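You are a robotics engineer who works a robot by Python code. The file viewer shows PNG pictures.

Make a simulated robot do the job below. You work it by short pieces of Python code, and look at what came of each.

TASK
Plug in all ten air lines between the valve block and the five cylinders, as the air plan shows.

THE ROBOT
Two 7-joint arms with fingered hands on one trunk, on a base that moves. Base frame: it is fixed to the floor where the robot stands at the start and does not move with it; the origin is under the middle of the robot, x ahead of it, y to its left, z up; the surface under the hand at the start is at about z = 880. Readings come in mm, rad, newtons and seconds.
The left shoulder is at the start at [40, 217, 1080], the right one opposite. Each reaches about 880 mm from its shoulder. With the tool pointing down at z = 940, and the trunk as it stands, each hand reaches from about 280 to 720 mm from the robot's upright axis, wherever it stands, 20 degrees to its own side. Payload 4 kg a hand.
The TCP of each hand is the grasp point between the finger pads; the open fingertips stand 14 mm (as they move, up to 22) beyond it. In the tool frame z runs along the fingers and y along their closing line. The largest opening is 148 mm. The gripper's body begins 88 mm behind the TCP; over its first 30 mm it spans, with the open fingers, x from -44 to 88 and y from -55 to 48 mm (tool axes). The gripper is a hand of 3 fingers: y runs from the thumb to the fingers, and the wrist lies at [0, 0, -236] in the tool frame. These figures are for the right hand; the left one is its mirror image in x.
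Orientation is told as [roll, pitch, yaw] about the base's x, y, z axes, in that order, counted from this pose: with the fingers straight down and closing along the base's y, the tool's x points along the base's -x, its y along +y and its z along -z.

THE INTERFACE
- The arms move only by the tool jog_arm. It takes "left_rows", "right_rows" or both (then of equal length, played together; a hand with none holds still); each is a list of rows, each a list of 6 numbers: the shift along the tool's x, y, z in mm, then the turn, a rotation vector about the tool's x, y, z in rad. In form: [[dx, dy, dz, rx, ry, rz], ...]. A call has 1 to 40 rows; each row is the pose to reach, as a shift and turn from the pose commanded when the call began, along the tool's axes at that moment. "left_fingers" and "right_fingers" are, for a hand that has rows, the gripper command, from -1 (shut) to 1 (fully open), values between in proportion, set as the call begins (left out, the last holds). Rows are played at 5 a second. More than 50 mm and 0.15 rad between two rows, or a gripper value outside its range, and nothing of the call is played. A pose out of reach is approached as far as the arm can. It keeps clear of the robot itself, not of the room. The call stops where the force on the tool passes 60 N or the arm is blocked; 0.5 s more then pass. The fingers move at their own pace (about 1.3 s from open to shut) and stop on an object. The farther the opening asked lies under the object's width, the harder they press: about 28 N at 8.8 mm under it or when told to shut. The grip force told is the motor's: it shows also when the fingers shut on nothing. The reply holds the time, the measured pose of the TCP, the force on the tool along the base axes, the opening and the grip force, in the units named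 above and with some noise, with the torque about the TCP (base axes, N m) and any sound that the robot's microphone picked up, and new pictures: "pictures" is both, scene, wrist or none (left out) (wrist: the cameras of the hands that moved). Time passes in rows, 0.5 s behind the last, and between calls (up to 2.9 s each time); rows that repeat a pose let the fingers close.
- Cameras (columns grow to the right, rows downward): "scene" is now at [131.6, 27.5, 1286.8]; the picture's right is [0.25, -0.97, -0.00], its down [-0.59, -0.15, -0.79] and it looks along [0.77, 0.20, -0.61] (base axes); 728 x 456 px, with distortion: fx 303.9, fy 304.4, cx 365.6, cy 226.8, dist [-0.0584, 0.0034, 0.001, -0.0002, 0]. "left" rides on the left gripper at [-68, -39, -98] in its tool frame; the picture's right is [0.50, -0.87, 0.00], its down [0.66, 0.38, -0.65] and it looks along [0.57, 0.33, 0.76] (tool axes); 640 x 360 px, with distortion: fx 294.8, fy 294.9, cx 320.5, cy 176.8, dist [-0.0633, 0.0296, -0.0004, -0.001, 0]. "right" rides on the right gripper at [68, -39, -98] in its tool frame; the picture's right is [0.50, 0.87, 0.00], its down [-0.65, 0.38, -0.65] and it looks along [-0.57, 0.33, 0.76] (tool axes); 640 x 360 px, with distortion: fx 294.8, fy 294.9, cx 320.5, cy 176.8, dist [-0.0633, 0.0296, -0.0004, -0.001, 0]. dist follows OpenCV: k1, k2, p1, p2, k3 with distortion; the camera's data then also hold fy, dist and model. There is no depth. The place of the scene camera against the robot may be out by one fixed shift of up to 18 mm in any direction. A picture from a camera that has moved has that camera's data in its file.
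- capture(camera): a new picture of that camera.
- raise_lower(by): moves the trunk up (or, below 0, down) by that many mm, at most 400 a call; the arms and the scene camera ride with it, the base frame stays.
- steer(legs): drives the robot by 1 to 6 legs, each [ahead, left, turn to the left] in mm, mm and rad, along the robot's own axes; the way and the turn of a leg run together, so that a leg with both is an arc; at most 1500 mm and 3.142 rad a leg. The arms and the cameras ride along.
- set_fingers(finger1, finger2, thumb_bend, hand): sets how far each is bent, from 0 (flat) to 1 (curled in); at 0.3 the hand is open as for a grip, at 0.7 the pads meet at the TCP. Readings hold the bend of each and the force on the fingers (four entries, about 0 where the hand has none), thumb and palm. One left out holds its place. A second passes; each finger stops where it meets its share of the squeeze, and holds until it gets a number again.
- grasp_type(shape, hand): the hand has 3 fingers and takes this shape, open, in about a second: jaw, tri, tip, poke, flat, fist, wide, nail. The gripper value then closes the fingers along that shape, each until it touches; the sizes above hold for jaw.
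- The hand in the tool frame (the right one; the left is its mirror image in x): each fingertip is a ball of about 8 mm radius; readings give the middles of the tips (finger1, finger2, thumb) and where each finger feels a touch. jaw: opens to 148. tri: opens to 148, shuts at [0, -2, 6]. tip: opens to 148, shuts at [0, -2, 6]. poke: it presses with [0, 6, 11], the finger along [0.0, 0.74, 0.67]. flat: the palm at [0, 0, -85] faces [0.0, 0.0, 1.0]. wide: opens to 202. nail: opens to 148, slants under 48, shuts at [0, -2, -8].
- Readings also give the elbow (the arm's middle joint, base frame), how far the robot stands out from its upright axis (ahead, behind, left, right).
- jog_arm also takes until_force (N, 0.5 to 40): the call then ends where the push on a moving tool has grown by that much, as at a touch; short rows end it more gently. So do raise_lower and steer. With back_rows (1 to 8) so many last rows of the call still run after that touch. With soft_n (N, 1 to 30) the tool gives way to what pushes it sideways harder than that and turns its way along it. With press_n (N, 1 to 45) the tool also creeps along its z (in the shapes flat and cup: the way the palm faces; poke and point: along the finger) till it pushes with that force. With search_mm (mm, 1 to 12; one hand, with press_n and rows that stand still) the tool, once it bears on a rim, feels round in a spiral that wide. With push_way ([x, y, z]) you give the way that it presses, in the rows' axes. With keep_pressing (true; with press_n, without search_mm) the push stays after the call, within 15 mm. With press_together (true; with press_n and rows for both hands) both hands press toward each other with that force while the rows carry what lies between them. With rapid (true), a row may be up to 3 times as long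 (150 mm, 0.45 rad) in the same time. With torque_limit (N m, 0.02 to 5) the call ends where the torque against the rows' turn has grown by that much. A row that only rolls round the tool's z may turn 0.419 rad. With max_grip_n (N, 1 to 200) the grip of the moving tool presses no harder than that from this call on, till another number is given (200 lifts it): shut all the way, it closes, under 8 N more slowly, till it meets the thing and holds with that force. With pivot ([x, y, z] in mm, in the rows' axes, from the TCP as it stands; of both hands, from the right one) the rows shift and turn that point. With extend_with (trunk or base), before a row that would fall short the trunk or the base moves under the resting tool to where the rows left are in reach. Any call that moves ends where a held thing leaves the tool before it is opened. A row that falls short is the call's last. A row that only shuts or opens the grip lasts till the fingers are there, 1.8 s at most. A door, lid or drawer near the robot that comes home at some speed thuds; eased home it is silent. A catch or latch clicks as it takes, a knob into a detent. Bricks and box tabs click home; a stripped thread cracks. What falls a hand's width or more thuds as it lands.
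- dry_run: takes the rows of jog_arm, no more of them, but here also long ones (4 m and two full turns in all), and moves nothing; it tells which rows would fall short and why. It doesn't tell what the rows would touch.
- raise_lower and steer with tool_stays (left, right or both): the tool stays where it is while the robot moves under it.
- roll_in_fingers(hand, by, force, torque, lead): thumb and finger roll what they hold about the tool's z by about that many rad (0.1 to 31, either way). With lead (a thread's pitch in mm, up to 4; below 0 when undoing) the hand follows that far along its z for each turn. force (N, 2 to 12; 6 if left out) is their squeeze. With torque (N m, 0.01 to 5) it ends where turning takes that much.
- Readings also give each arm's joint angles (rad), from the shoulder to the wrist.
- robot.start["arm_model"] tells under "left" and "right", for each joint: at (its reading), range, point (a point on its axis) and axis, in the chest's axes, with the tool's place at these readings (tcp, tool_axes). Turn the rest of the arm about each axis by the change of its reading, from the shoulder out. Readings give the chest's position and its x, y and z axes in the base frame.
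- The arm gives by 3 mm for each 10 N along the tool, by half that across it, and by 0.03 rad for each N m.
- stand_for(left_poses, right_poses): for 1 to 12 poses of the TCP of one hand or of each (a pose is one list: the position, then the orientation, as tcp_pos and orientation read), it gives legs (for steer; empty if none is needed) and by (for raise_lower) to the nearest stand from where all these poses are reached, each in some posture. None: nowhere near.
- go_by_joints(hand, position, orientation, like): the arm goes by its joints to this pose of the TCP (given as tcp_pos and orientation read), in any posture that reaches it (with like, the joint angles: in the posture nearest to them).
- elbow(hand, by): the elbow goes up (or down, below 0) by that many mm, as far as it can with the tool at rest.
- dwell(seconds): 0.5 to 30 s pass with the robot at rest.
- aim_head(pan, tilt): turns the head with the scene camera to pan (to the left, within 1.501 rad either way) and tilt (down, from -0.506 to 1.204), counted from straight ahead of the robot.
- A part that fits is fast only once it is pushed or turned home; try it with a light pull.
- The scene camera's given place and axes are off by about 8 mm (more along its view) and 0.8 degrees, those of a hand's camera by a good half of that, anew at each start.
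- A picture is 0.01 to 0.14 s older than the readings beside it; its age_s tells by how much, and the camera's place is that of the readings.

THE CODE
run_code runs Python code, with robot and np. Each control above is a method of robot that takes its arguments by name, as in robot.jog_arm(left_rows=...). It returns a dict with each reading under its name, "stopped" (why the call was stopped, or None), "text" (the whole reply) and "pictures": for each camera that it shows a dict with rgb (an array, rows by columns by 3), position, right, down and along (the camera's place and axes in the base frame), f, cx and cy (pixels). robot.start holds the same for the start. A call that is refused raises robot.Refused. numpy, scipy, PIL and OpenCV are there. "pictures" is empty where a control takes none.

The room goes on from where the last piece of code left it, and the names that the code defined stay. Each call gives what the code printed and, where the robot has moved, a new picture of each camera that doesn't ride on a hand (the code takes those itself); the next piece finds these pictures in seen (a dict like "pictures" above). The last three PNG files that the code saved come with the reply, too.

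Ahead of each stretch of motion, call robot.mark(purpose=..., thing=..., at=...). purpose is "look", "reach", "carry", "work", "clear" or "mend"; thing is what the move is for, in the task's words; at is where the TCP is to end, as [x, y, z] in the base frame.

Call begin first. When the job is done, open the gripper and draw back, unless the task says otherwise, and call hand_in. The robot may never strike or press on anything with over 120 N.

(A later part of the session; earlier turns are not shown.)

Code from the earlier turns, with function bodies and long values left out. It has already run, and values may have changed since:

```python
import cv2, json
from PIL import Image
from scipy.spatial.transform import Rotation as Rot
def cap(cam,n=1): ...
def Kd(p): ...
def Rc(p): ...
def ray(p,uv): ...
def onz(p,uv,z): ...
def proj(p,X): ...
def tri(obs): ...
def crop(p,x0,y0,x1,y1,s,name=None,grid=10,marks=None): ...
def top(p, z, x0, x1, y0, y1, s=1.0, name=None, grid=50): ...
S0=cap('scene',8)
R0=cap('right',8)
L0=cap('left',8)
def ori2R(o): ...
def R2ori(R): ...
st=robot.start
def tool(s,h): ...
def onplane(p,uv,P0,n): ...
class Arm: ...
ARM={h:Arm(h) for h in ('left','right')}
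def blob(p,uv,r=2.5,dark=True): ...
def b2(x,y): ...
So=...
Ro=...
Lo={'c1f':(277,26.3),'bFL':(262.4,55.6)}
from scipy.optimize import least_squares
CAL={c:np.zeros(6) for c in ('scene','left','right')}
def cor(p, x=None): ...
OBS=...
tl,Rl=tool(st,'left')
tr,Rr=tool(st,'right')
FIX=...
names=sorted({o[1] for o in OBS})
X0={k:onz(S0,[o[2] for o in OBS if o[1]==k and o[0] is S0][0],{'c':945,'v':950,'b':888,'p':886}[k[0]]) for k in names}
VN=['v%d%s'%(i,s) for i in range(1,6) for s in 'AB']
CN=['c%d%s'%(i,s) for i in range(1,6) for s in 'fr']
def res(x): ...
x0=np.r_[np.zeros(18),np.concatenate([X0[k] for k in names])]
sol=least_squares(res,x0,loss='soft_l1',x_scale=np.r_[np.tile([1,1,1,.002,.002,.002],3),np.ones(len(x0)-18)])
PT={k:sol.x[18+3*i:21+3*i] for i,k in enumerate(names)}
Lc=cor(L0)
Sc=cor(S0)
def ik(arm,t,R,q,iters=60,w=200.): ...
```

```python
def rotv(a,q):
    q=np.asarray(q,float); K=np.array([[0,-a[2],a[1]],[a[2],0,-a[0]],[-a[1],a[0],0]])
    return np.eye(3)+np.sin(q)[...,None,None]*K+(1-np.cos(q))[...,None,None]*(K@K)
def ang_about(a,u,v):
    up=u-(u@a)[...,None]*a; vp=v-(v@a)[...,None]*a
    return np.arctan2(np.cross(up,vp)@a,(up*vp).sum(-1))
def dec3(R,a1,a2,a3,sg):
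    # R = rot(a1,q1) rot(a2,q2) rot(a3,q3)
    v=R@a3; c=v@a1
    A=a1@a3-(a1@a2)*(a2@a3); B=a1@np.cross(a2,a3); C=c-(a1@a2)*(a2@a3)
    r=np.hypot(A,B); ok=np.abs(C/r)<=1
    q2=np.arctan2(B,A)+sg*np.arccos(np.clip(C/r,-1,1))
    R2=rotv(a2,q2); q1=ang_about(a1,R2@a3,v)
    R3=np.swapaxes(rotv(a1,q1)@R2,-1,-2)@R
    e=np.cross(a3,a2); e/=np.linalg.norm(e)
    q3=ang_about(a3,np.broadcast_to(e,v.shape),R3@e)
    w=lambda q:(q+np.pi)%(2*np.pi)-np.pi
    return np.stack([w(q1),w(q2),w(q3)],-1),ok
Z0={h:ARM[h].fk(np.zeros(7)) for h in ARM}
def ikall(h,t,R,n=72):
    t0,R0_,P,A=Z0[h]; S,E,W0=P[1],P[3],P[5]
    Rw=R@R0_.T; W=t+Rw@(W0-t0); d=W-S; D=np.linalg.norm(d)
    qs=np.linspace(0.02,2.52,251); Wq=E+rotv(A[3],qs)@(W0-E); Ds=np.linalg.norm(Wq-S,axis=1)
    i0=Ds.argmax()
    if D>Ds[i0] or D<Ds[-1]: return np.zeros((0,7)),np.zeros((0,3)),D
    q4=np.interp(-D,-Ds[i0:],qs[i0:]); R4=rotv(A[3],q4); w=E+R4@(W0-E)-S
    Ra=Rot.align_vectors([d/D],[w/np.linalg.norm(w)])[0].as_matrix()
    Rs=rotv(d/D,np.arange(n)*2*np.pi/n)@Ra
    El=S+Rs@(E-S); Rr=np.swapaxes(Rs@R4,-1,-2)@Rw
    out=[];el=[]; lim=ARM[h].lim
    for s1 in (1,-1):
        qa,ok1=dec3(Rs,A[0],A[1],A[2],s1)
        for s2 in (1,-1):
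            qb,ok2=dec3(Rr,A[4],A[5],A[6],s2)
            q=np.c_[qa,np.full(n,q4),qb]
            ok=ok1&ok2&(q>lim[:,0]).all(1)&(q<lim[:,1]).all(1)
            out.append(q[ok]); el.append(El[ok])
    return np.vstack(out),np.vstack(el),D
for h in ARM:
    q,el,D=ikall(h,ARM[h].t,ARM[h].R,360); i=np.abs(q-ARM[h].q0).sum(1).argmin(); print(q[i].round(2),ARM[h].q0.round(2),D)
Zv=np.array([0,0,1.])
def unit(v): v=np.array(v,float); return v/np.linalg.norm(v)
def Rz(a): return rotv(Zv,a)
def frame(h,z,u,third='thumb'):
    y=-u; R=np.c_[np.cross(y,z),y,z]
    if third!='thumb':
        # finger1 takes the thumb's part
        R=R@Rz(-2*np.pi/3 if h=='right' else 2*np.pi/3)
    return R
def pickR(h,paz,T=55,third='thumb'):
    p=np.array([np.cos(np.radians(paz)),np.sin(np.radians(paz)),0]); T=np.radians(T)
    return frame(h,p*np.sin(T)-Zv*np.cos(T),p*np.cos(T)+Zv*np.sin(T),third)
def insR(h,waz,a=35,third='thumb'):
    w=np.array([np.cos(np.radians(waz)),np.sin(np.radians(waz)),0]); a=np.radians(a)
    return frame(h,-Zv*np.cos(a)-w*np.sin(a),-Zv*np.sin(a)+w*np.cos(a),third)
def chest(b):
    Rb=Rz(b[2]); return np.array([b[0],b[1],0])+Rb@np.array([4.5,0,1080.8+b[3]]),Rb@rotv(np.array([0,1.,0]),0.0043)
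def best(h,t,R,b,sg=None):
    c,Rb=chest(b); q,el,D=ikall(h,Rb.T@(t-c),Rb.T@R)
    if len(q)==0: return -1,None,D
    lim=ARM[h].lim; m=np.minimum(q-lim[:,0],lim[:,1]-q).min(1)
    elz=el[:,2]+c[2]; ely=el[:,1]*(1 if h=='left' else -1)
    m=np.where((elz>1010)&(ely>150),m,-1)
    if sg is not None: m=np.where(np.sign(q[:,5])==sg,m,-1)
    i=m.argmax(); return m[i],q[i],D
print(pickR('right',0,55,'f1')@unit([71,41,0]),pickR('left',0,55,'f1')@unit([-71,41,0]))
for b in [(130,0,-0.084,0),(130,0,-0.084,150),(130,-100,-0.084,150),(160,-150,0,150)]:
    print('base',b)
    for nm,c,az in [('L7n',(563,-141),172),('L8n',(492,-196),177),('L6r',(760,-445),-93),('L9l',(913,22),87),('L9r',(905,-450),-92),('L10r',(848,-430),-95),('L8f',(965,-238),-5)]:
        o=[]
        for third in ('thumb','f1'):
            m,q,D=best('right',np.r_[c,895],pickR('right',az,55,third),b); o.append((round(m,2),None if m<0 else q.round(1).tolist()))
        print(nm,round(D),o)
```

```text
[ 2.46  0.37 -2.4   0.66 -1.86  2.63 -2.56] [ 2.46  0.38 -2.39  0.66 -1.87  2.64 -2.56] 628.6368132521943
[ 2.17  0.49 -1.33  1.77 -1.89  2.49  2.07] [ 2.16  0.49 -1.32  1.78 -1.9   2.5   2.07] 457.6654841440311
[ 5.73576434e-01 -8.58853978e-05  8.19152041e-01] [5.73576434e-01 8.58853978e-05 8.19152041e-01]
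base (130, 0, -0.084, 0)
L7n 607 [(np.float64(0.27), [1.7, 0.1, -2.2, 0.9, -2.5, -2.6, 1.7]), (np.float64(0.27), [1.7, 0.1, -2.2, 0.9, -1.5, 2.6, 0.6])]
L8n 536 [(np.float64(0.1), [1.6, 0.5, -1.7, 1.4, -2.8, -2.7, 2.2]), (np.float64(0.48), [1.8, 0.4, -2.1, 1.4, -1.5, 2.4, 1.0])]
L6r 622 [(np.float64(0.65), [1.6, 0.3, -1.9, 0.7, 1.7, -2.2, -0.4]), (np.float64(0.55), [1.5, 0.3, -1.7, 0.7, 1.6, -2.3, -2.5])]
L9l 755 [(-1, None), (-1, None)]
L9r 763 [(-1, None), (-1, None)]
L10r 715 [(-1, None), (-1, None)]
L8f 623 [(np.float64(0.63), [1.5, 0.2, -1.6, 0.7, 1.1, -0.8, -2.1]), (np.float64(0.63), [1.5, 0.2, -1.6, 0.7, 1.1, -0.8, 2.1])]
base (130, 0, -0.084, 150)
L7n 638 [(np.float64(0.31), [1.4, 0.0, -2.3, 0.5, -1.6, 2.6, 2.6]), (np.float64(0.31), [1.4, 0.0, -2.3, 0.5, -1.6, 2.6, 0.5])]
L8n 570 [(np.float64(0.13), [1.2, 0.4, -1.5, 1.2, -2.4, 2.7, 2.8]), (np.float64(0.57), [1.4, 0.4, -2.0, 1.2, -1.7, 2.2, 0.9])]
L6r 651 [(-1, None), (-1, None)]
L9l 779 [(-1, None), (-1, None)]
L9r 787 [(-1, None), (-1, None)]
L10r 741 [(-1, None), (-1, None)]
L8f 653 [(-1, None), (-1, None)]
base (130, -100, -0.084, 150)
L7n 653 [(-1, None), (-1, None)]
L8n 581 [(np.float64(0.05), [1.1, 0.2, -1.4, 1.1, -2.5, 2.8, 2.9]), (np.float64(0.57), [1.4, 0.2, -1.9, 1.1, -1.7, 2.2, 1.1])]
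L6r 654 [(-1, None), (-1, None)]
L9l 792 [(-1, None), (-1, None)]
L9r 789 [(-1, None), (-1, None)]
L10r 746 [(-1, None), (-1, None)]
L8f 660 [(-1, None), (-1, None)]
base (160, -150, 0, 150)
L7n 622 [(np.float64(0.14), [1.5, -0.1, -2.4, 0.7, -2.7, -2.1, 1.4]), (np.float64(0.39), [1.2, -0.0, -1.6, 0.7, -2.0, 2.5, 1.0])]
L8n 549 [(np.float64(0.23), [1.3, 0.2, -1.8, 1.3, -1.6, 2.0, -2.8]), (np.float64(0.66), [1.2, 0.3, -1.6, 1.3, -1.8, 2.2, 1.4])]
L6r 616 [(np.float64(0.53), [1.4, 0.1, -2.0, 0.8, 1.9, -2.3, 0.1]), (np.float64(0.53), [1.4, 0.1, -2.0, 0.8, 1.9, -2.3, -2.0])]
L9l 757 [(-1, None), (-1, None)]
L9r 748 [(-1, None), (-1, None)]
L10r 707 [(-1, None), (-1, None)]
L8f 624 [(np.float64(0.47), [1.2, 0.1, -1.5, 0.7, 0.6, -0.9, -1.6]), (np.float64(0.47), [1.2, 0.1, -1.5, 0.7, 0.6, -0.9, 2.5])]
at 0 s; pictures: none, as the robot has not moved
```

```python
def ev(h,nm,t,Rf,bs):
    s=nm.ljust(10)
    for b in bs:
        s+=' | '
        for third in ('thumb','f1'):
            for sg in (1,-1):
                m,q,D=best(h,t,Rf(third),b,sg); s+=('  -  ' if m<0 else ' %.2f'%m)
        s+=' D%d'%D
    print(s)
bs=[(140,110,-0.084,0),(140,110,-0.084,80),(140,30,-0.084,60),(175,300,-0.084,60)]
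for nm,c,az in [('L7n',(563,-141),172),('L8n',(492,-196),177),('L6r',(760,-445),-93),('far',(890,-170),-35),('far2',(850,-100),35)]:
    ev('right',nm,np.r_[c,895],lambda th:pickR('right',az,55,th),bs)
for k,w in [('c4r',-150),('c4r',-90),('v3A',-150),('v3A',-110),('v5B',-120),('c5f',-120),('c3f',-150)]:
    ev('right',k+str(w),PT[k]+[0,0,25],lambda th:insR('right',w,35,th),bs)
for nm,c,az in [('L1n',(515,745),180),('L2n',(497,643),180),('L3n',(558,592),176),('L5l',(865,622),85),('far',(880,560),30),('far2',(850,680),45)]:
    ev('left',nm,np.r_[c,895],lambda th:pickR('left',az,55,th),bs)
for k,w in [('c4f',150),('v3B',150),('v2B',120),('v1A',120),('c1f',120),('c2r',150)]:
    ev('left',k+str(w),PT[k]+[0,0,25],lambda th:insR('left',w,35,th),bs)
b=(140,110,-0.084,60)
for third in ('thumb','f1'):
  for sg in (1,-1):
    print(third,sg)
    for nm,t,R in [('L7n',np.r_[563,-141,895],pickR('right',172,55,third)),('c4r',PT['c4r']+[0,0,25],insR('right',-150,35,third)),('far',np.r_[890,-170,895],pickR('right',-35,55,third)),('v3A',PT['v3A']+[0,0,25],insR('right',-120,35,third))]:
        m,q,D=best('right',t,R,b,sg); print('  ',nm,round(m,2),None if m<0 else q.round(1))
```

```text
L7n        |  0.19 0.19 0.19 0.19 D597 |  0.30 0.13 0.30 0.13 D609 |  0.22 0.18 0.36 0.18 D603 |  0.33 0.33 0.33 0.33 D620
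L8n        |  0.26 0.08 0.31 0.08 D534 |  0.25  -   0.42  -   D548 |  0.08  -   0.52  -   D535 |  0.42 0.42 0.42 0.42 D577
L6r        |  0.48 0.64 0.48 0.30 D627 |  0.46 0.46 0.46 0.19 D638 |  0.56 0.71 0.56 0.50 D621 |   -    -    -    -   D672
far        |  0.30 0.72 0.30 0.08 D574 |  0.27 0.69 0.27 0.21 D587 |  0.31 0.52 0.31 0.11 D595 |  0.20 1.09 0.20 0.44 D564
far2       |  1.04 0.30 0.73 1.07 D542 |  1.04 0.36 0.68 1.04 D555 |  0.81 0.52 0.81 0.93 D542 |  1.04 0.52 0.44 0.88 D585
c4r-150    |  0.24 0.24 0.24 0.24 D335 |  0.21 0.21 0.21 0.21 D327 |  0.35 0.35 0.35 0.35 D363 |  0.05 0.05 0.05 0.05 D282
c4r-90     |  0.63 0.60 0.63 0.60 D432 |  0.60 0.60 0.60 0.60 D426 |  0.61 0.67 0.67 0.67 D442 |  0.55 0.45 0.55 0.45 D414
v3A-150    |  0.44 0.50 0.50 0.50 D529 |  0.48 0.51 0.50 0.51 D522 |   -    -    -    -   D561 |  0.46 0.67 0.67 0.67 D441
v3A-110    |  0.53 0.53 0.53 0.53 D574 |  0.53 0.54 0.54 0.54 D568 |  0.33 0.33 0.33 0.33 D596 |  0.79 0.84 1.00 0.84 D512
v5B-120    |  0.59 0.85 0.95 0.85 D517 |  0.56 0.93 0.96 0.93 D510 |  0.47 0.80 0.80 0.80 D517 |  0.92 0.74 1.01 0.74 D513
c5f-120    |  0.07 0.07 0.07 0.07 D288 |  0.03 0.03 0.03 0.03 D278 |  0.05 0.05 0.05 0.05 D281 |  0.21 0.21 0.21 0.21 D327
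c3f-150    |  0.26 0.26 0.26 0.26 D338 |  0.22 0.22 0.22 0.22 D329 |   -    -    -    -   D388 |   -    -    -    -   D213
L1n        |   -    -    -    -   D664 |   -    -    -    -   D675 |   -    -    -    -   D725 |  0.44 0.44 0.44 0.44 D540
L2n        |  0.64 0.64 0.64 0.58 D589 |  0.67 0.67 0.67 0.61 D602 |  0.28 0.28 0.29 0.29 D644 |  0.24 0.24 0.43 0.24 D488
L3n        |  0.49 0.49 0.49 0.49 D611 |  0.51 0.51 0.51 0.51 D623 |   -    -    -    -   D656 |  0.27 0.18 0.41 0.18 D533
L5l        |   -    -    -    -   D661 |   -    -    -    -   D672 |   -    -    -    -   D685 |  0.52 0.59 0.52 0.53 D630
far        |  0.29 1.13 0.29 0.39 D536 |  0.30 1.21 0.30 0.53 D550 |  0.45 1.13 0.40 0.75 D571 |  0.10 0.91 0.10 0.28 D495
far2       |  0.45 1.19 0.24 0.45 D563 |  0.46 1.10 0.41 0.51 D576 |  0.66 0.85 0.46 0.84 D607 |  0.12 0.91 0.12 0.33 D494
c4f150     |  0.03 0.03 0.03 0.03 D276 |   -    -    -    -   D266 |   -    -    -    -   D222 |   -    -    -    -   D401
v3B150     |  0.51 0.74 0.74 0.74 D457 |  0.58 0.71 0.62 0.71 D450 |  0.45 0.65 0.65 0.65 D437 |  0.48 0.50 0.48 0.50 D502
v2B120     |  0.57 0.86 0.93 0.86 D498 |  0.53 0.89 0.89 0.89 D491 |  0.69 0.88 0.93 0.88 D498 |  0.22 0.78 0.78 0.78 D492
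v1A120     |  0.77 0.74 1.03 0.74 D517 |  0.75 0.90 0.99 0.90 D510 |  0.94 0.78 1.12 0.78 D533 |  0.34 0.81 0.81 0.81 D472
c1f120     |  0.23 0.23 0.23 0.23 D332 |  0.20 0.20 0.20 0.20 D323 |  0.39 0.39 0.39 0.39 D373 |   -    -    -    -   D240
c2r150     |  0.29 0.29 0.29 0.29 D348 |  0.26 0.26 0.26 0.26 D340 |  0.31 0.31 0.31 0.31 D352 |  0.31 0.31 0.31 0.31 D353
thumb 1
   L7n 0.27 [ 1.6  0.3 -2.2  0.9 -1.7  2.6  2.6]
   c4r 0.21 [ 2.2  0.2 -2.3  2.3 -2.4  0.8 -1.6]
   far 0.29 [ 1.7  0.2 -2.3  1.1 -2.6  1.2  1.5]
   v3A 0.41 [ 1.3  0.1 -1.   1.3 -2.4  1.6  2.6]
thumb -1
   L7n 0.16 [ 1.7  0.3 -2.4  0.9 -2.7 -2.5  1.4]
   c4r 0.21 [ 2.2  0.2 -2.3  2.3  1.1 -0.8  2. ]
   far 0.7 [ 1.4  0.3 -1.6  1.1  0.9 -1.5 -1.1]
   v3A 0.56 [ 1.6  0.2 -1.6  1.3  1.9 -1.1  0.3]
f1 1
   L7n 0.27 [ 1.6  0.3 -2.2  0.9 -1.7  2.6  0.5]
   c4r 0.21 [ 2.2  0.2 -2.3  2.3 -2.4  0.8  2.6]
   far 0.29 [ 1.7  0.2 -2.3  1.1 -2.6  1.2 -0.5]
   v3A 0.56 [ 1.6  0.2 -1.6  1.3 -1.8  1.1  0.7]
f1 -1
   L7n 0.16 [ 1.7  0.3 -2.4  0.9 -2.7 -2.5 -0.7]
   c4r 0.21 [ 2.2  0.2 -2.3  2.3  1.1 -0.8 -0.1]
   far 0.17 [ 1.2  0.3 -1.1  1.1  0.7 -1.6  2.8]
   v3A 0.56 [ 1.6  0.2 -1.6  1.3  1.9 -1.1 -1.8]
at 0 s; pictures: none, as the robot has not moved
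```

```python
from scipy.ndimage import gaussian_filter1d
from scipy.spatial.transform import Slerp
def mount(h):
    s=1 if h=='right' else -1
    al=unit([-0.5666*s,0.3271,0.7563]); ri=np.array([0.5,0.8660254*s,0]); dn=np.cross(al,ri)
    return np.array([68.*s,-39.2,-98.]),np.c_[ri,dn,al]
print(mount('left')[1].T.round(3))
def campose2tool(p):
    if 'raw' in p: p=p['raw']
    m,M=mount(p['cam']); R=Rc(p)@M.T; return p['position']-R@m,R
_cap=cap
def cap(cam,n=1):
    p=_cap(cam,n); p['cam']=cam; return p
LAST=dict(st); LOG=[]
def upd(r):
    LAST.update({k:v for k,v in r.items() if k!='pictures'}); LOG.append({k:v for k,v in r.items() if k!='pictures'}); return r
def cur(h): return campose2tool(cap(h))
def brief(r,h):
    ks=['tcp_pos','orientation','ft_force','wrist_torque','grip_width','gripper_force','bend','finger forces','fingertips','joint angles','elbow']
    print('stopped:',r['stopped'],'| t',r.get('clock'),'| chest',r.get('chest position'))
    print('; '.join('%s %s'%(k,r.get(h+'_'+k)) for k in ks))
    known=['clock','trunk travel','robot x','stands out','chest ','head pan']+['left_'+k for k in ks+['shape']]+['right_'+k for k in ks+['shape']]
    for l in r['text'].split('\n'):
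        if not any(l.startswith(k) for k in known): print('  *',l)
def dense(wps,v,w,smooth=0.25):
    P=[];Q=[]
    for (p0,R0_),(p1,R1) in zip(wps[:-1],wps[1:]):
        rv=Rot.from_matrix(R1@R0_.T).as_rotvec()
        T=max(np.hypot(np.linalg.norm(p1-p0)/v,np.linalg.norm(rv)/w),1e-3); n=max(int(T*100),2)
        s=np.arange(n)/n
        P.append(p0+s[:,None]*(p1-p0)); Q.append((Rot.from_rotvec(s[:,None]*rv)*Rot.from_matrix(R0_)).as_quat())
    P=np.vstack(P+[wps[-1][0][None]]); Q=np.vstack(Q+[Rot.from_matrix(wps[-1][1]).as_quat()[None]])
    for i in range(1,len(Q)):
        if Q[i]@Q[i-1]<0: Q[i]=-Q[i]
    if len(wps)>2 and smooth>0:
        Y=np.c_[P,Q]; k=len(Y)-1
        Y2=np.vstack([2*Y[0]-Y[k:0:-1],Y,2*Y[-1]-Y[-2::-1]])
        Y=gaussian_filter1d(Y2,min(smooth*100,k/4),axis=0)[k:2*k+1]; P,Q=Y[:,:3],Y[:,3:]
    Q=Q/np.linalg.norm(Q,axis=1,keepdims=True)
    return P,Rot.from_quat(Q)
def poses(start,wps,v=200.,w=0.68,n=None,smooth=0.25,ramp=0.5):
    P,Q=dense([start]+[(np.array(a,float),b) for a,b in wps],v,w,smooth)
    ds=np.maximum(np.linalg.norm(np.diff(P,axis=0),axis=1)/v,(Q[1:]*Q[:-1].inv()).magnitude()/w)+1e-9
    s=np.r_[0,np.cumsum(ds)]; T=s[-1]
    if n is None: n=max(int(np.ceil((T+min(ramp,max(T,0.2)))*5)),1)
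    tt=(np.arange(n)+0.5); rr=max(min(ramp*5,n/2),0.5)
    vel=np.minimum(1,np.minimum(tt,n-tt)/rr); u=np.cumsum(vel)/vel.sum()*T; u[-1]=T
    Pp=np.stack([np.interp(u,s,P[:,i]) for i in range(3)],1); Rr=Slerp(s,Q)(np.clip(u,0,T)).as_matrix()
    return list(zip(Pp,Rr))
def torows(start,ps):
    t,R=start
    return [np.r_[R.T@(p-t),Rot.from_matrix(R.T@Q).as_rotvec()].round(4).tolist() for p,Q in ps]
robot.mark(purpose='reach',thing='blue air line',at=[487,-11,1150])
r=upd(robot.steer(legs=[[120,100,0]])); print(r['text'])
R1=cap('right',6); S1=cap('scene',6); L1=cap('left',6)
for h,p in (('right',R1),('left',L1)): print(campose2tool(p)[0],R2ori(campose2tool(p)[1]))
crop(R1,0,0,640,360,2,'a.png',grid=40)
crop(L1,0,0,640,360,2,'b.png',grid=40);
```

```text
[[ 0.5   -0.866  0.   ]
 [ 0.655  0.378 -0.654]
 [ 0.567  0.327  0.756]]
clock: 2.2
left_tcp_pos: [644.8, 425.3, 1232.8]
left_orientation: [0.0, 0.0, 0.001]
left_ft_force: [0.1, 0.0, 0.6]
left_wrist_torque: [0.0, -0.02, -0.03]
left_grip_width: 147.9
left_gripper_force: 0.0
left_shape: jaw
left_bend: [0.3, 0.3, 0.3]
left_finger forces: [0.0, 0.0, 0.0, 0.1, 0.0, 0.1]
left_fingertips: [[-70.9, 40.6, 6.0], [70.4, 40.4, 5.7], [0.0, -82.6, 5.5]]
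left_joint angles: [2.463, 0.374, -2.393, 0.658, -1.868, 2.639, -2.559]
left_elbow: [393.9, 433.9, 1340.7]
right_tcp_pos: [486.4, -10.3, 1151.7]
right_orientation: [0.0, 0.002, 0.001]
right_ft_force: [0.8, -0.2, -0.1]
right_wrist_torque: [0.02, -0.01, -0.01]
right_grip_width: 148.2
right_gripper_force: 0.0
right_shape: jaw
right_bend: [0.3, 0.3, 0.3]
right_finger forces: [0.0, 0.0, 0.0, 0.0, 0.0, 0.1]
right_fingertips: [[70.9, 41.7, 6.3], [-71.2, 41.3, 5.9], [-1.0, -81.8, 5.8]]
right_joint angles: [2.162, 0.485, -1.318, 1.773, -1.897, 2.501, 2.068]
right_elbow: [435.8, -261.4, 1274.9]
trunk travel left (down, up): [-250.0, 256.0]
robot x, y, heading: [121.1, 99.9, -0.002]
stands out: [621.0, 276.0, 406.0, 429.0]
chest position: [123.1, 98.9, 1080.2]
chest axes: [[1.0, 0.0016, -0.0037], [-0.0016, 1.0, 0.0], [0.0037, 0.0, 1.0]]
head pan, tilt: [0.25, 0.651]
[ 485.99526003  -11.87937001 1150.34903891] [-0.00203605  0.00400201  0.00031801]
[ 646.27442918  425.45425535 1233.29945768] [ 0.00024908 -0.00015161  0.00101314]
at 2 s; pictures: scene, a.png, b.png
```

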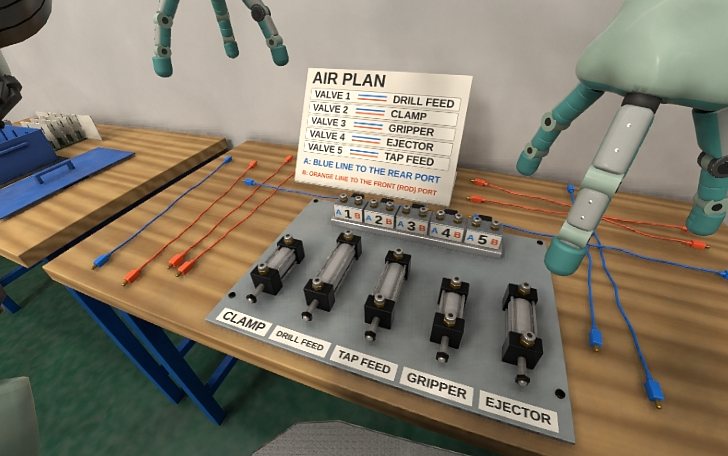

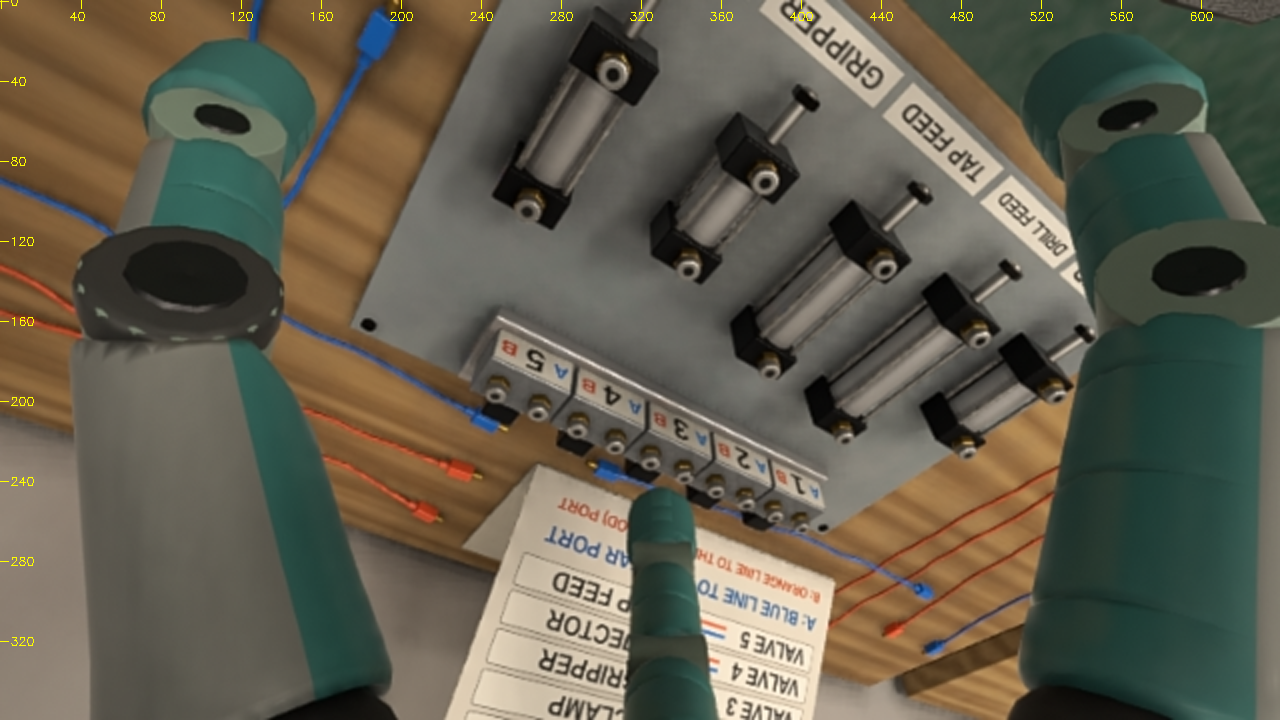

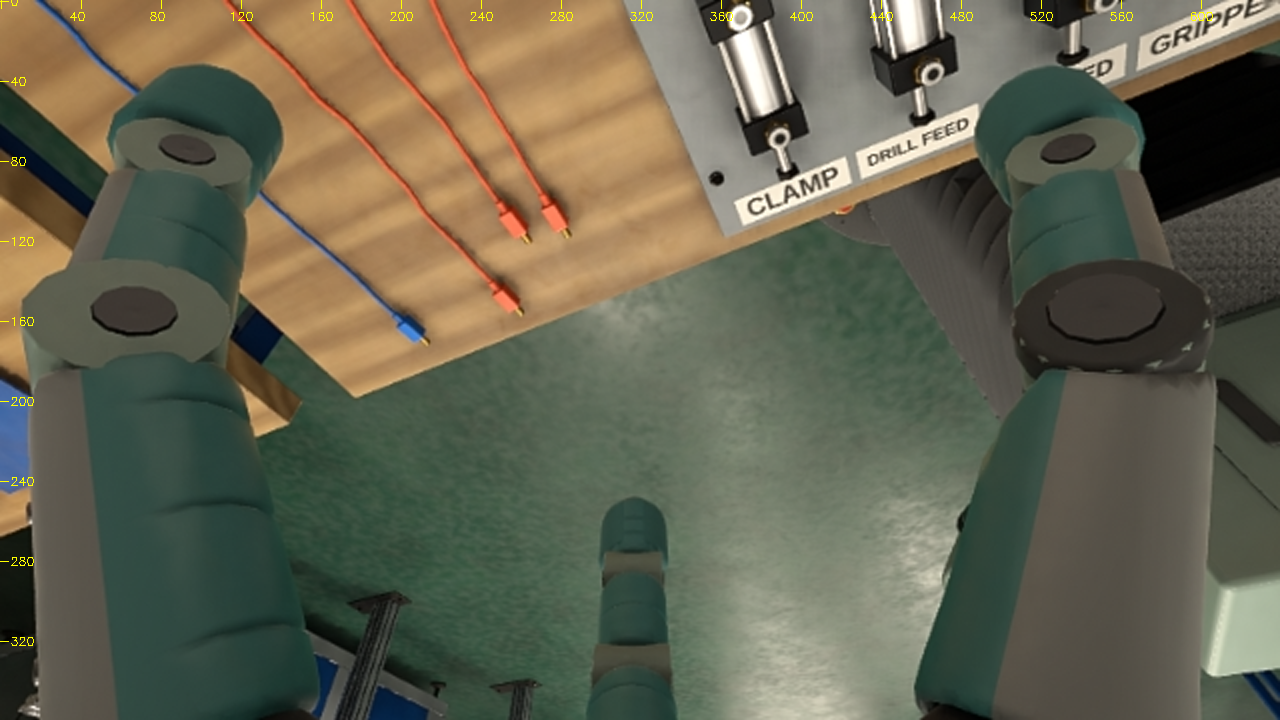

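```python
def patch(p,X,half=10,s=5):
    a=np.arange(-half*s,half*s+1)/s; A,B=np.meshgrid(a,a,indexing='ij')
    uv=proj(p,np.stack([X[0]-A,X[1]-B,np.full_like(A,X[2])],-1)).astype(np.float32)
    return cv2.remap(p['rgbf'].astype(np.float32),uv[...,0],uv[...,1],cv2.INTER_CUBIC)
def findport(p,X,srch=5,s=5):
    pc=cor(p); uv0=proj(pc,X); H,W=p['rgb'].shape[:2]
    if not(8<uv0[0]<W-8 and 8<uv0[1]<H-8): return None,0,None
    im=patch(pc,X,6+srch,s); g=im[...,2]
    a=np.arange(-6*s,6*s+1)/s; A,B=np.meshgrid(a,a,indexing='ij'); r=np.hypot(A,B)
    dep=(X-pc['position'])@pc['along']; sig=dep/pc['f']*0.7
    T=cv2.GaussianBlur(((r>2.5)&(r<5.6)).astype(np.float32),(0,0),sig*s)
    M=(r<5.2).astype(np.float32)
    c=cv2.matchTemplate(g,T,cv2.TM_CCOEFF_NORMED,mask=M); c=np.nan_to_num(c)
    i,j=np.unravel_index(c.argmax(),c.shape); sc=c[i,j]; di=dj=0
    if 0<i<c.shape[0]-1 and 0<j<c.shape[1]-1:
        di=0.5*(c[i-1,j]-c[i+1,j])/(c[i-1,j]-2*c[i,j]+c[i+1,j]); dj=0.5*(c[i,j-1]-c[i,j+1])/(c[i,j-1]-2*c[i,j]+c[i,j+1])
    else: sc=0
    Xn=X-np.array([(i+di)/s-srch,(j+dj)/s-srch,0])
    return proj(pc,Xn),sc,Xn
rows=[]
PICS={'S0':S0,'R0':R0,'L0':L0,'S1':S1,'R1':R1,'L1':L1}
DET={}
for nm,p in PICS.items():
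    row=[];s=nm+' '
    for k in CN+VN:
        uv,sc,Xn=findport(p,PT[k],srch=8)
        if uv is None: row.append(np.zeros((73,73,3),np.float32)); continue
        im=patch(cor(p),Xn,9,4); cv2.circle(im,(36,36),1,(0,255,0) if sc>0.7 else (255,0,0),-1); row.append(im)
        s+=' %s:%.2f(%.0f,%.0f)'%(k,sc,*(Xn-PT[k])[:2])
        if sc>0.7: DET[nm,k]=uv
    print(s); rows.append(np.hstack(row))
Image.fromarray(np.clip(np.vstack(rows),0,255).astype(np.uint8)).save('a.png')
def shift(a,b,box):
    x0,y0,x1,y1=box; A=a['rgbf'][y0:y1,x0:x1].mean(2).astype(np.float32); B=b['rgbf'][y0:y1,x0:x1].mean(2).astype(np.float32)
    W=np.eye(2,3,dtype=np.float32); cv2.findTransformECC(A,B,W,cv2.MOTION_TRANSLATION); return W[:,2]
print(shift(L0,L1,(600,180,640,345)),shift(S0,S1,(140,0,290,66)),shift(S0,S1,(600,0,728,110)))
for a,b in ((S0,L0),(S1,L1),(S0,R0),(S1,R1)): print((Rc(a).T@(b['position']-a['position'])).round(1),Rot.from_matrix(Rc(a).T@Rc(b)).as_rotvec().round(4))
```

```text
S0  c1f:0.79(1,1) c1r:0.74(1,1) c2f:0.78(-0,-1) c2r:0.73(2,1) c3f:0.78(-0,-0) c3r:0.68(-1,-1) c4f:0.74(0,-0) c4r:0.73(0,-0) c5f:0.75(1,-0) c5r:0.77(0,0) v1A:0.71(1,1) v1B:0.00(6,8) v2A:0.71(2,1) v2B:0.71(3,1) v3A:0.75(2,1) v3B:0.00(8,-4) v4A:0.65(5,1) v4B:0.59(-0,-0) v5A:0.66(3,0) v5B:0.70(3,-0)
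R0  c1f:0.78(3,5) c1r:0.73(5,6) c2f:0.76(1,1) c2r:0.73(4,4) c3f:0.80(0,0) c3r:0.78(1,1) c4f:0.79(0,0) c4r:0.78(0,0) c5f:0.84(0,-0) c5r:0.80(0,0) v1A:0.73(7,7) v1B:0.68(7,6) v2A:0.60(6,5) v2B:0.53(5,4) v3A:0.73(5,4) v3B:0.00(8,3) v4A:0.00(8,5) v4B:0.64(3,2) v5A:0.75(4,2) v5B:0.74(3,1)
L0  c1f:0.67(-0,0)
S1  c1f:0.79(1,1) c1r:0.74(1,1) c2f:0.79(-1,-1) c2r:0.79(1,1) c3f:0.80(-1,-1) c3r:0.73(-1,-1) c4f:0.79(-1,-1) c4r:0.77(-1,-1) c5f:0.76(-0,-1) c5r:0.75(-0,-1) v1A:0.68(2,1) v1B:0.72(1,0) v2A:0.76(1,-0) v2B:0.73(1,-0) v3A:0.68(1,-0) v3B:0.72(1,-1) v4A:0.75(1,-1) v4B:0.71(1,-1) v5A:0.77(1,-1) v5B:0.71(1,-1)
R1  c1f:0.81(3,1) c1r:0.79(4,2) c2f:0.80(1,-2) c2r:0.79(3,0) c3f:0.79(0,-2) c3r:0.77(-0,-2) c4f:0.80(-0,-1) c4r:0.81(-0,-2) c5f:0.79(-0,-1) c5r:0.79(-1,-1) v1A:0.75(4,1) v1B:0.75(4,1) v2A:0.76(3,-0) v2B:0.77(3,-0) v3A:0.79(2,-1) v3B:0.78(2,-1) v4A:0.81(2,-1) v4B:0.80(1,-1) v5A:0.82(1,-1) v5B:0.81(0,-2)
L1  c1f:0.68(-2,-1) c2f:0.68(-4,-3)
[-0.41587538 -0.5500582 ] [ 0.04616589 -0.41637713] [-0.26766986 -0.276422  ]
[-136.9 -348.   382.5] [-1.5398  0.0882  0.8573]
[-136.5 -347.9  381.1] [-1.5398  0.0883  0.8574]
[213.6 -40.8 116.7] [-0.2967  0.3009  2.922 ]
[213.6 -42.2 117.5] [-0.2925  0.3056  2.9233]
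at 2 s; pictures: a.png
```

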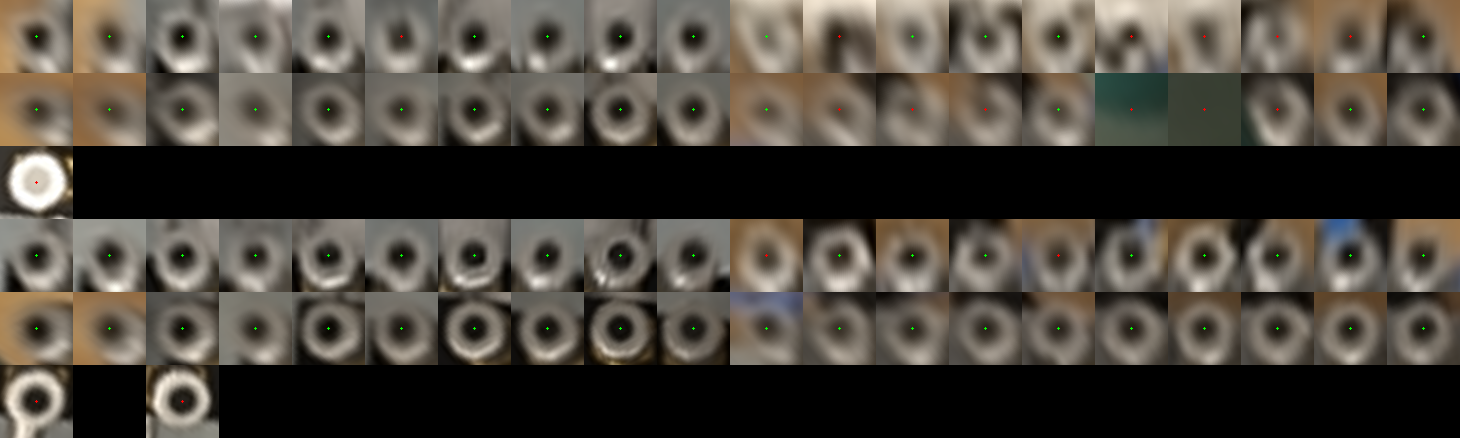

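```python
def findport(p,X,srch=5,s=5):
    pc=cor(p); uv0=proj(pc,X); H,W=p['rgb'].shape[:2]
    if not(7<uv0[0]<W-7 and 7<uv0[1]<H-7): return None,0,None
    im=patch(pc,X,7+srch,s); g=im[...,2]
    a=np.arange(-7*s,7*s+1)/s; A,B=np.meshgrid(a,a,indexing='ij'); r=np.hypot(A,B)
    dep=(X-pc['position'])@pc['along']; sig=dep/pc['f']*0.7
    T=cv2.GaussianBlur(((r>3.4)&(r<7.5)).astype(np.float32),(0,0),sig*s)
    M=(r<5.6).astype(np.float32)
    c=cv2.matchTemplate(g,T,cv2.TM_CCOEFF_NORMED,mask=M); c=np.nan_to_num(c)
    i,j=np.unravel_index(c.argmax(),c.shape); sc=c[i,j]; di=dj=0
    if 0<i<c.shape[0]-1 and 0<j<c.shape[1]-1:
        di=0.5*(c[i-1,j]-c[i+1,j])/(c[i-1,j]-2*c[i,j]+c[i+1,j]); dj=0.5*(c[i,j-1]-c[i,j+1])/(c[i,j-1]-2*c[i,j]+c[i,j+1])
    else: sc=0
    Xn=X-np.array([(i+di)/s-srch,(j+dj)/s-srch,0])
    return proj(pc,Xn),sc,Xn
DET={}; USED=set()
def detect(nm,srch=6,thr=0.85,verbose=True):
    p=PICS[nm]; s=nm
    for k in CN+VN:
        if k in USED: continue
        uv,sc,Xn=findport(p,PT[k],srch)
        if uv is None: continue
        if sc>thr: DET[nm,k]=(uv,0.25); s+=' %s:%.2f(%.1f,%.1f)'%(k,sc,*(Xn-PT[k])[:2])
    if verbose: print(s)
for nm in PICS: detect(nm,8,verbose=False)
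def findblob(nm,k,r):
    p=PICS[nm]; uv=proj(cor(p),PT[k]); DET[nm,k]=(blob(p,uv,r),0.4)
for nm,k,r in [('S0','bFL',3.5),('S0','bFR',4),('S0','bBL',2.5),('S0','bBR',3),('R0','bFR',4.5),('R0','bBR',3.5),('L0','bFL',4.5),('L1','bFL',4.5),('R1','bBR',4.5),('R1','bBL',3),('S1','bFL',4),('S1','bBR',3.5),('S1','bBL',2.5)]: findblob(nm,k,r)
ZPRIOR={}
def BA(verbose=True):
    pn=[n for n in PICS if any(k[0]==n for k in DET)]; names=sorted({k[1] for k in DET})
    cams=('scene','left','right'); NP=len(pn); o=18+6*NP
    byp={n:([k[1] for k in DET if k[0]==n]) for n in pn}
    UV={n:np.array([DET[n,k][0] for k in byp[n]]) for n in pn}; SG={n:np.array([DET[n,k][1] for k in byp[n]])[:,None] for n in pn}
    IX={n:[names.index(k) for k in byp[n]] for n in pn}
    def res(x):
        cal={c:x[6*i:6*i+6] for i,c in enumerate(cams)}; X=x[o:].reshape(-1,3); r=[]
        for i,n in enumerate(pn):
            d=x[18+6*i:24+6*i]; c=cor(PICS[n],cal[PICS[n]['cam']]+d)
            r.append(((proj(c,X[IX[n]])-UV[n])/SG[n]).ravel()); r.append(d/np.array([.4,.4,.4,.001,.001,.001]))
        c=cor(S0,cal['scene']); r+=[(proj(c,Xf)-uv)/2.0 for p,Xf,uv in FIX]
        r+=[cal['scene']/np.array([10,10,12,.012,.012,.012])]+[cal[c]/np.array([3,3,4,.007,.007,.007]) for c in ('left','right')]
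        for grp,s in ((VN,0.1),(CN,0.1),(['bFL','bFR','bBL','bBR'],0.3)):
            z=np.array([X[names.index(k)][2] for k in grp]); r.append((z-z.mean())/s)
        V=np.array([X[names.index(k)][:2] for k in VN]); r.append(((V[2:]-2*V[1:-1]+V[:-2])/0.1).ravel())
        for k,(z,s) in ZPRIOR.items(): r.append([(X[names.index(k)][2]-z)/s])
        return np.concatenate(r)
    x0=np.r_[np.concatenate([CAL[c] for c in cams]),np.zeros(6*NP),np.concatenate([PT[k] for k in names])]
    sol=least_squares(res,x0,loss='soft_l1',f_scale=1.5,x_scale=np.r_[np.tile([1,1,1,.002,.002,.002],3+NP),np.ones(3*len(names))],max_nfev=25)
    cov=np.linalg.inv(sol.jac.T@sol.jac); sd=np.sqrt(np.diag(cov))
    for i,c in enumerate(cams):
        CAL[c]=sol.x[6*i:6*i+6]
        if verbose: print(c,CAL[c][:3].round(2),CAL[c][3:].round(4),'sd',sd[6*i:6*i+3].round(1),sd[6*i+3:6*i+6].round(4))
    for i,k in enumerate(names): PT[k]=sol.x[o+3*i:o+3*i+3]
    if verbose:
        print('cost',sol.cost,'n',len(sol.fun)-len(sol.x))
        print({k:PT[k].round(1).tolist() for k in ('c1f','c4r','c5f','v1A','v5B','bFR')},'sd c4r',sd[o+3*names.index('c4r'):][:3].round(1),'pitch',np.linalg.norm(PT['v1A']-PT['v5B'])/9,np.linalg.norm(PT['c1f']-PT['c5f'])/4)
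        print('pose noise',{n:(np.linalg.norm(sol.x[18+6*i:21+6*i]).round(1),np.linalg.norm(sol.x[21+6*i:24+6*i]).round(4)) for i,n in enumerate(pn[-6:],max(NP-6,0))})
np.set_printoptions(suppress=True,linewidth=200,legacy='1.25')
print(len(DET),[k for k in DET if k[0][0]=='L'])
BA()
a=top(cor(S1),886,400,1100,-560,150,1.1); b=top(cor(R1),886,400,1100,-560,150,1.1)
Image.fromarray(np.hstack([a,b])).save('a.png')
crop(S1,540,170,728,290,8,'b.png');
```

```text
87 [('L0', 'c1f'), ('L1', 'c1f'), ('L1', 'c1r'), ('L1', 'c2f'), ('L0', 'bFL'), ('L1', 'bFL')]
scene [ 5.95  8.18 -4.58] [ 0.0017 -0.0153  0.011 ] sd [1.6 1.2 1.5] [0.0026 0.0027 0.0022]
left [ 2.4  -0.35  3.02] [-0.0016  0.0035  0.002 ] sd [2.5 2.1 1.8] [0.0049 0.0048 0.0037]
right [-2.48  3.61  4.17] [-0.0053 -0.0068  0.0063] sd [1.6 1.2 1.6] [0.0024 0.0027 0.0026]
cost 18.284987607826174 n 154
{'c1f': [538.6, 376.9, 941.7], 'c4r': [582.5, 72.0, 941.7], 'c5f': [504.0, -21.5, 941.7], 'v1A': [761.7, 310.3, 949.6], 'v5B': [735.8, 5.4, 949.6], 'bFR': [465.0, -70.5, 886.4]} sd c4r [1.8 1.1 1.4] pitch 33.997604519225554 99.99101575222407
pose noise {'S0': (0.1, 0.0004), 'R0': (0.3, 0.0015), 'L0': (0.2, 0.0005), 'S1': (0.1, 0.0004), 'R1': (0.2, 0.0013), 'L1': (0.2, 0.0005)}
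at 2 s; pictures: a.png, b.png
```

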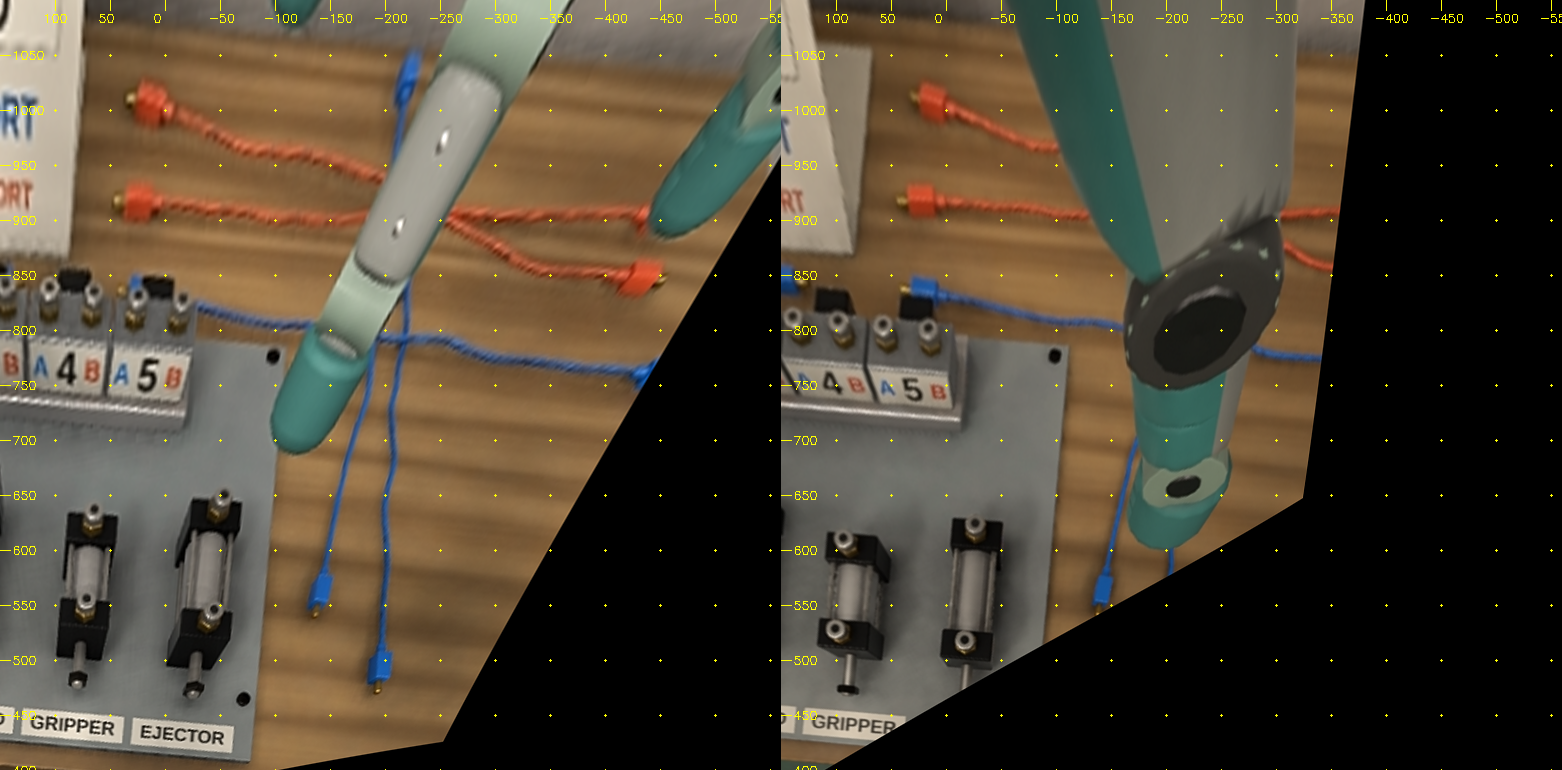

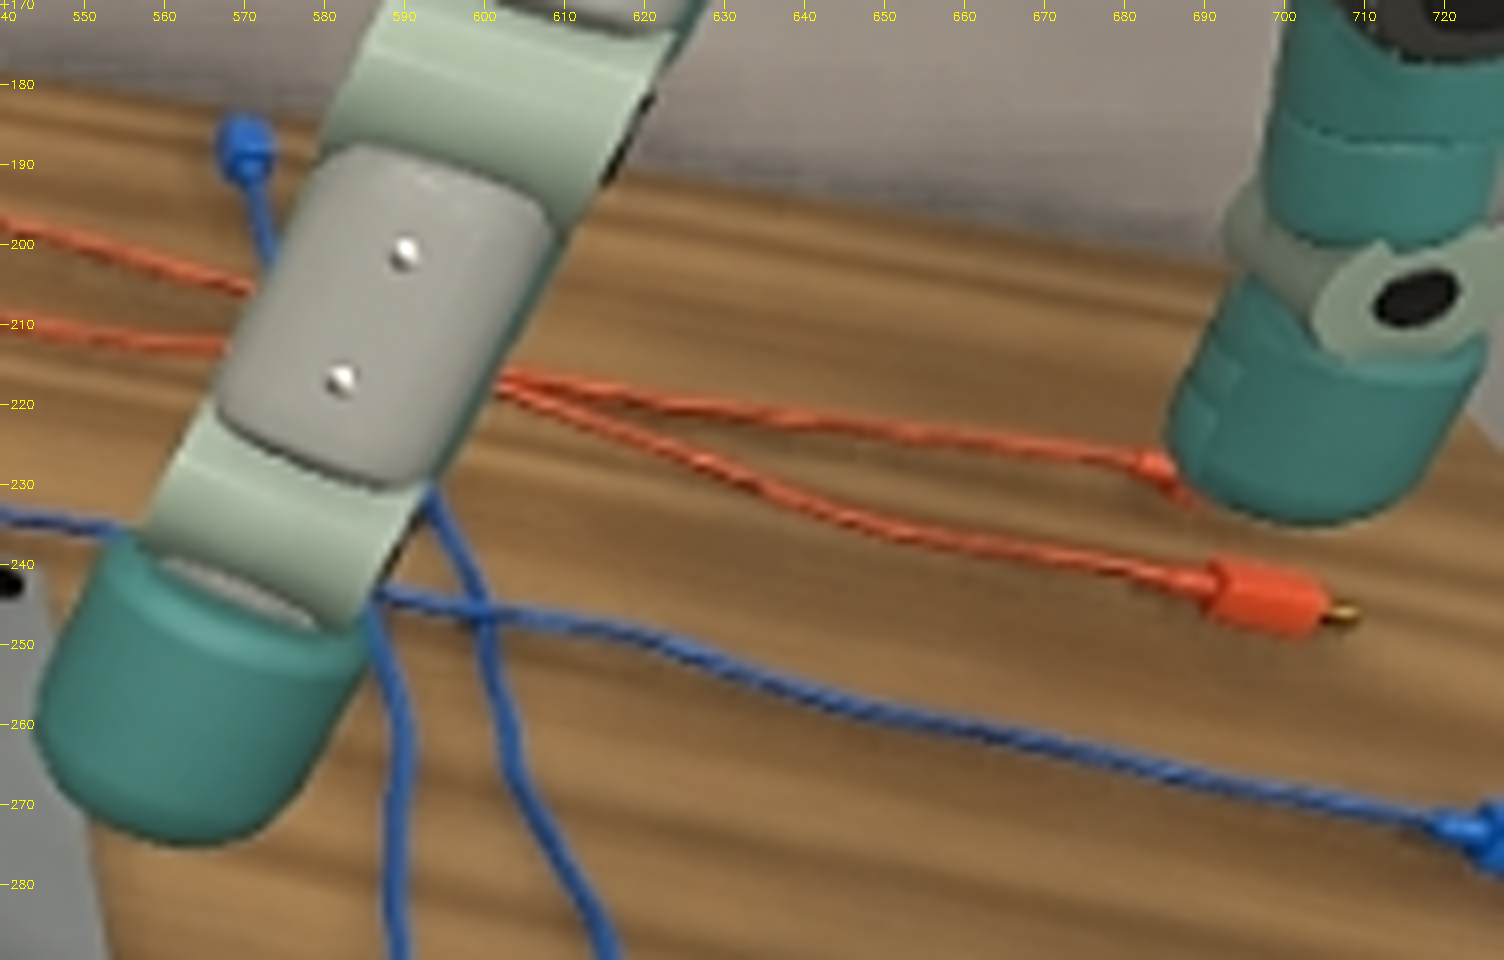

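```python
ZT=880.
def campred(h,t,R,like):
    m,M=mount(h); q={k:like[k] for k in ('f','fy','cx','cy','dist')}; q['cam']=h; q['position']=t+R@m; q['right'],q['down'],q['along']=(R@M).T; return cor(q)
def pinchpt(h,third,r=16.2,z=8.):
    # point between the two pinching tips, tool frame
    u=np.array([0,-1.,0]) if third=='thumb' else np.array([0.866*(1 if h=='right' else -1),0.5,0])
    return -u*r/2+np.array([0,0,z])
Rp=pickR('right',171,55,'f1'); c=np.array([565,-140.5,ZT+9])
tp=c-Rp@pinchpt('right','f1')
print(tp,R2ori(Rp))
cp=campred('right',tp+[0,0,55],Rp,R1); print(cp['position'],cp['along'],proj(cp,c),{k:proj(cp,PT[k]).round() for k in CN+['bFR']})
s0=cur('right')
ps=poses(s0,[(tp+[0,0,55],Rp)])
print(len(ps)); r=robot.dry_run(right_rows=torows(s0,ps)); print(r['text'])
```

```text
[ 566.88388289 -140.79827357  900.22359707] [0.62010928 0.78865574 0.63159747]
[ 615.95334575 -213.83500054 1039.1629331 ] [-0.33065845  0.62600719 -0.70624357] [246.47611993 151.11307699] {'c1f': array([508., 322.]), 'c1r': array([497., 374.]), 'c2f': array([498., 302.]), 'c2r': array([475., 398.]), 'c3f': array([484., 275.]), 'c3r': array([460., 366.]), 'c4f': array([465., 236.]), 'c4r': array([444., 304.]), 'c5f': array([435., 175.]), 'c5r': array([392., 285.]), 'bFR': array([364., 102.])}
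10
every row is in reach
right fingertips at the last pose, as now bent (base frame): [[515.0, -131.0, 1020.0], [596.0, -72.0, 920.0], [574.0, -212.0, 920.0]]
at 2 s; pictures: scene
```

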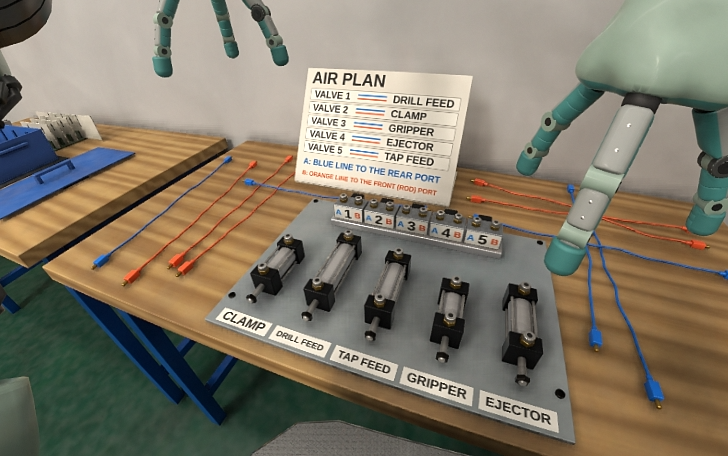

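```python
def gv(width): return -1+2*width/148.
def move(h,wps,fingers=None,v=200.,w=0.68,n=None,smooth=0.25,ramp=0.5,hold=0,check=True,start=None,quiet=False,**kw):
    s0=cur(h) if start is None else start
    ps=poses(s0,wps,v,w,n,smooth,ramp); ps=ps+[ps[-1]]*hold
    rows=torows(s0,ps)
    assert len(rows)<=40,len(rows)
    if check:
        d=robot.dry_run(**{h+'_rows':rows})
        if not d['text'].startswith('every row is in reach'):
            print(d['text']); raise RuntimeError('not in reach')
    a={h+'_rows':rows}
    if fingers is not None: a[h+'_fingers']=fingers
    r=upd(robot.jog_arm(**a,**kw))
    if not quiet: brief(r,h)
    return r
robot.mark(purpose='reach',thing='blue air line plug',at=(tp+[0,0,55]).tolist())
r=move('right',[(tp+[0,0,55],Rp)],fingers=gv(30),v=150,w=0.55)
R2=cap('right',6); S2=cap('scene',6); PICS['R2']=R2
t,R=campose2tool(R2); print(t-(tp+[0,0,55]),Rot.from_matrix(R@Rp.T).as_rotvec())
tips=np.array(r['right_fingertips'])
crop(R2,0,0,640,360,2,'a.png',grid=40,marks=proj(cor(R2),t+tips@R.T))
crop(S2,480,150,728,400,4,'b.png',grid=20,marks=proj(cor(S2),t+tips@R.T));
detect('R2')
```

```text
stopped: None | t 5.2 | chest [125.0, 98.2, 1077.8]
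tcp_pos [568.8, -140.7, 956.8]; orientation [0.615, 0.786, 0.627]; ft_force [-0.2, 0.1, 0.7]; wrist_torque [0.03, -0.02, -0.01]; grip_width 30.3; gripper_force 0.0; bend [0.62, 0.62, 0.61]; finger forces [0.0, 0.0, 0.0, 0.0, 0.0, 0.1]; fingertips [[20.1, 11.9, 6.1], [-20.4, 12.2, 6.9], [-0.5, -22.8, 5.6]]; joint angles [1.915, 0.38, -2.429, 0.981, -1.719, 2.868, 0.26]; elbow [494.1, -235.0, 1172.6]
  * right joints allow a turn about the tool's z of: [2.793, -3.142]
[ 2.13601227  0.40498262 -0.17030647] [-0.00152353 -0.00292163 -0.00212255]
R2 c5f:0.87(-4.3,5.1) c5r:0.98(-1.8,5.6)
at 5 s; pictures: scene, a.png, b.png
```

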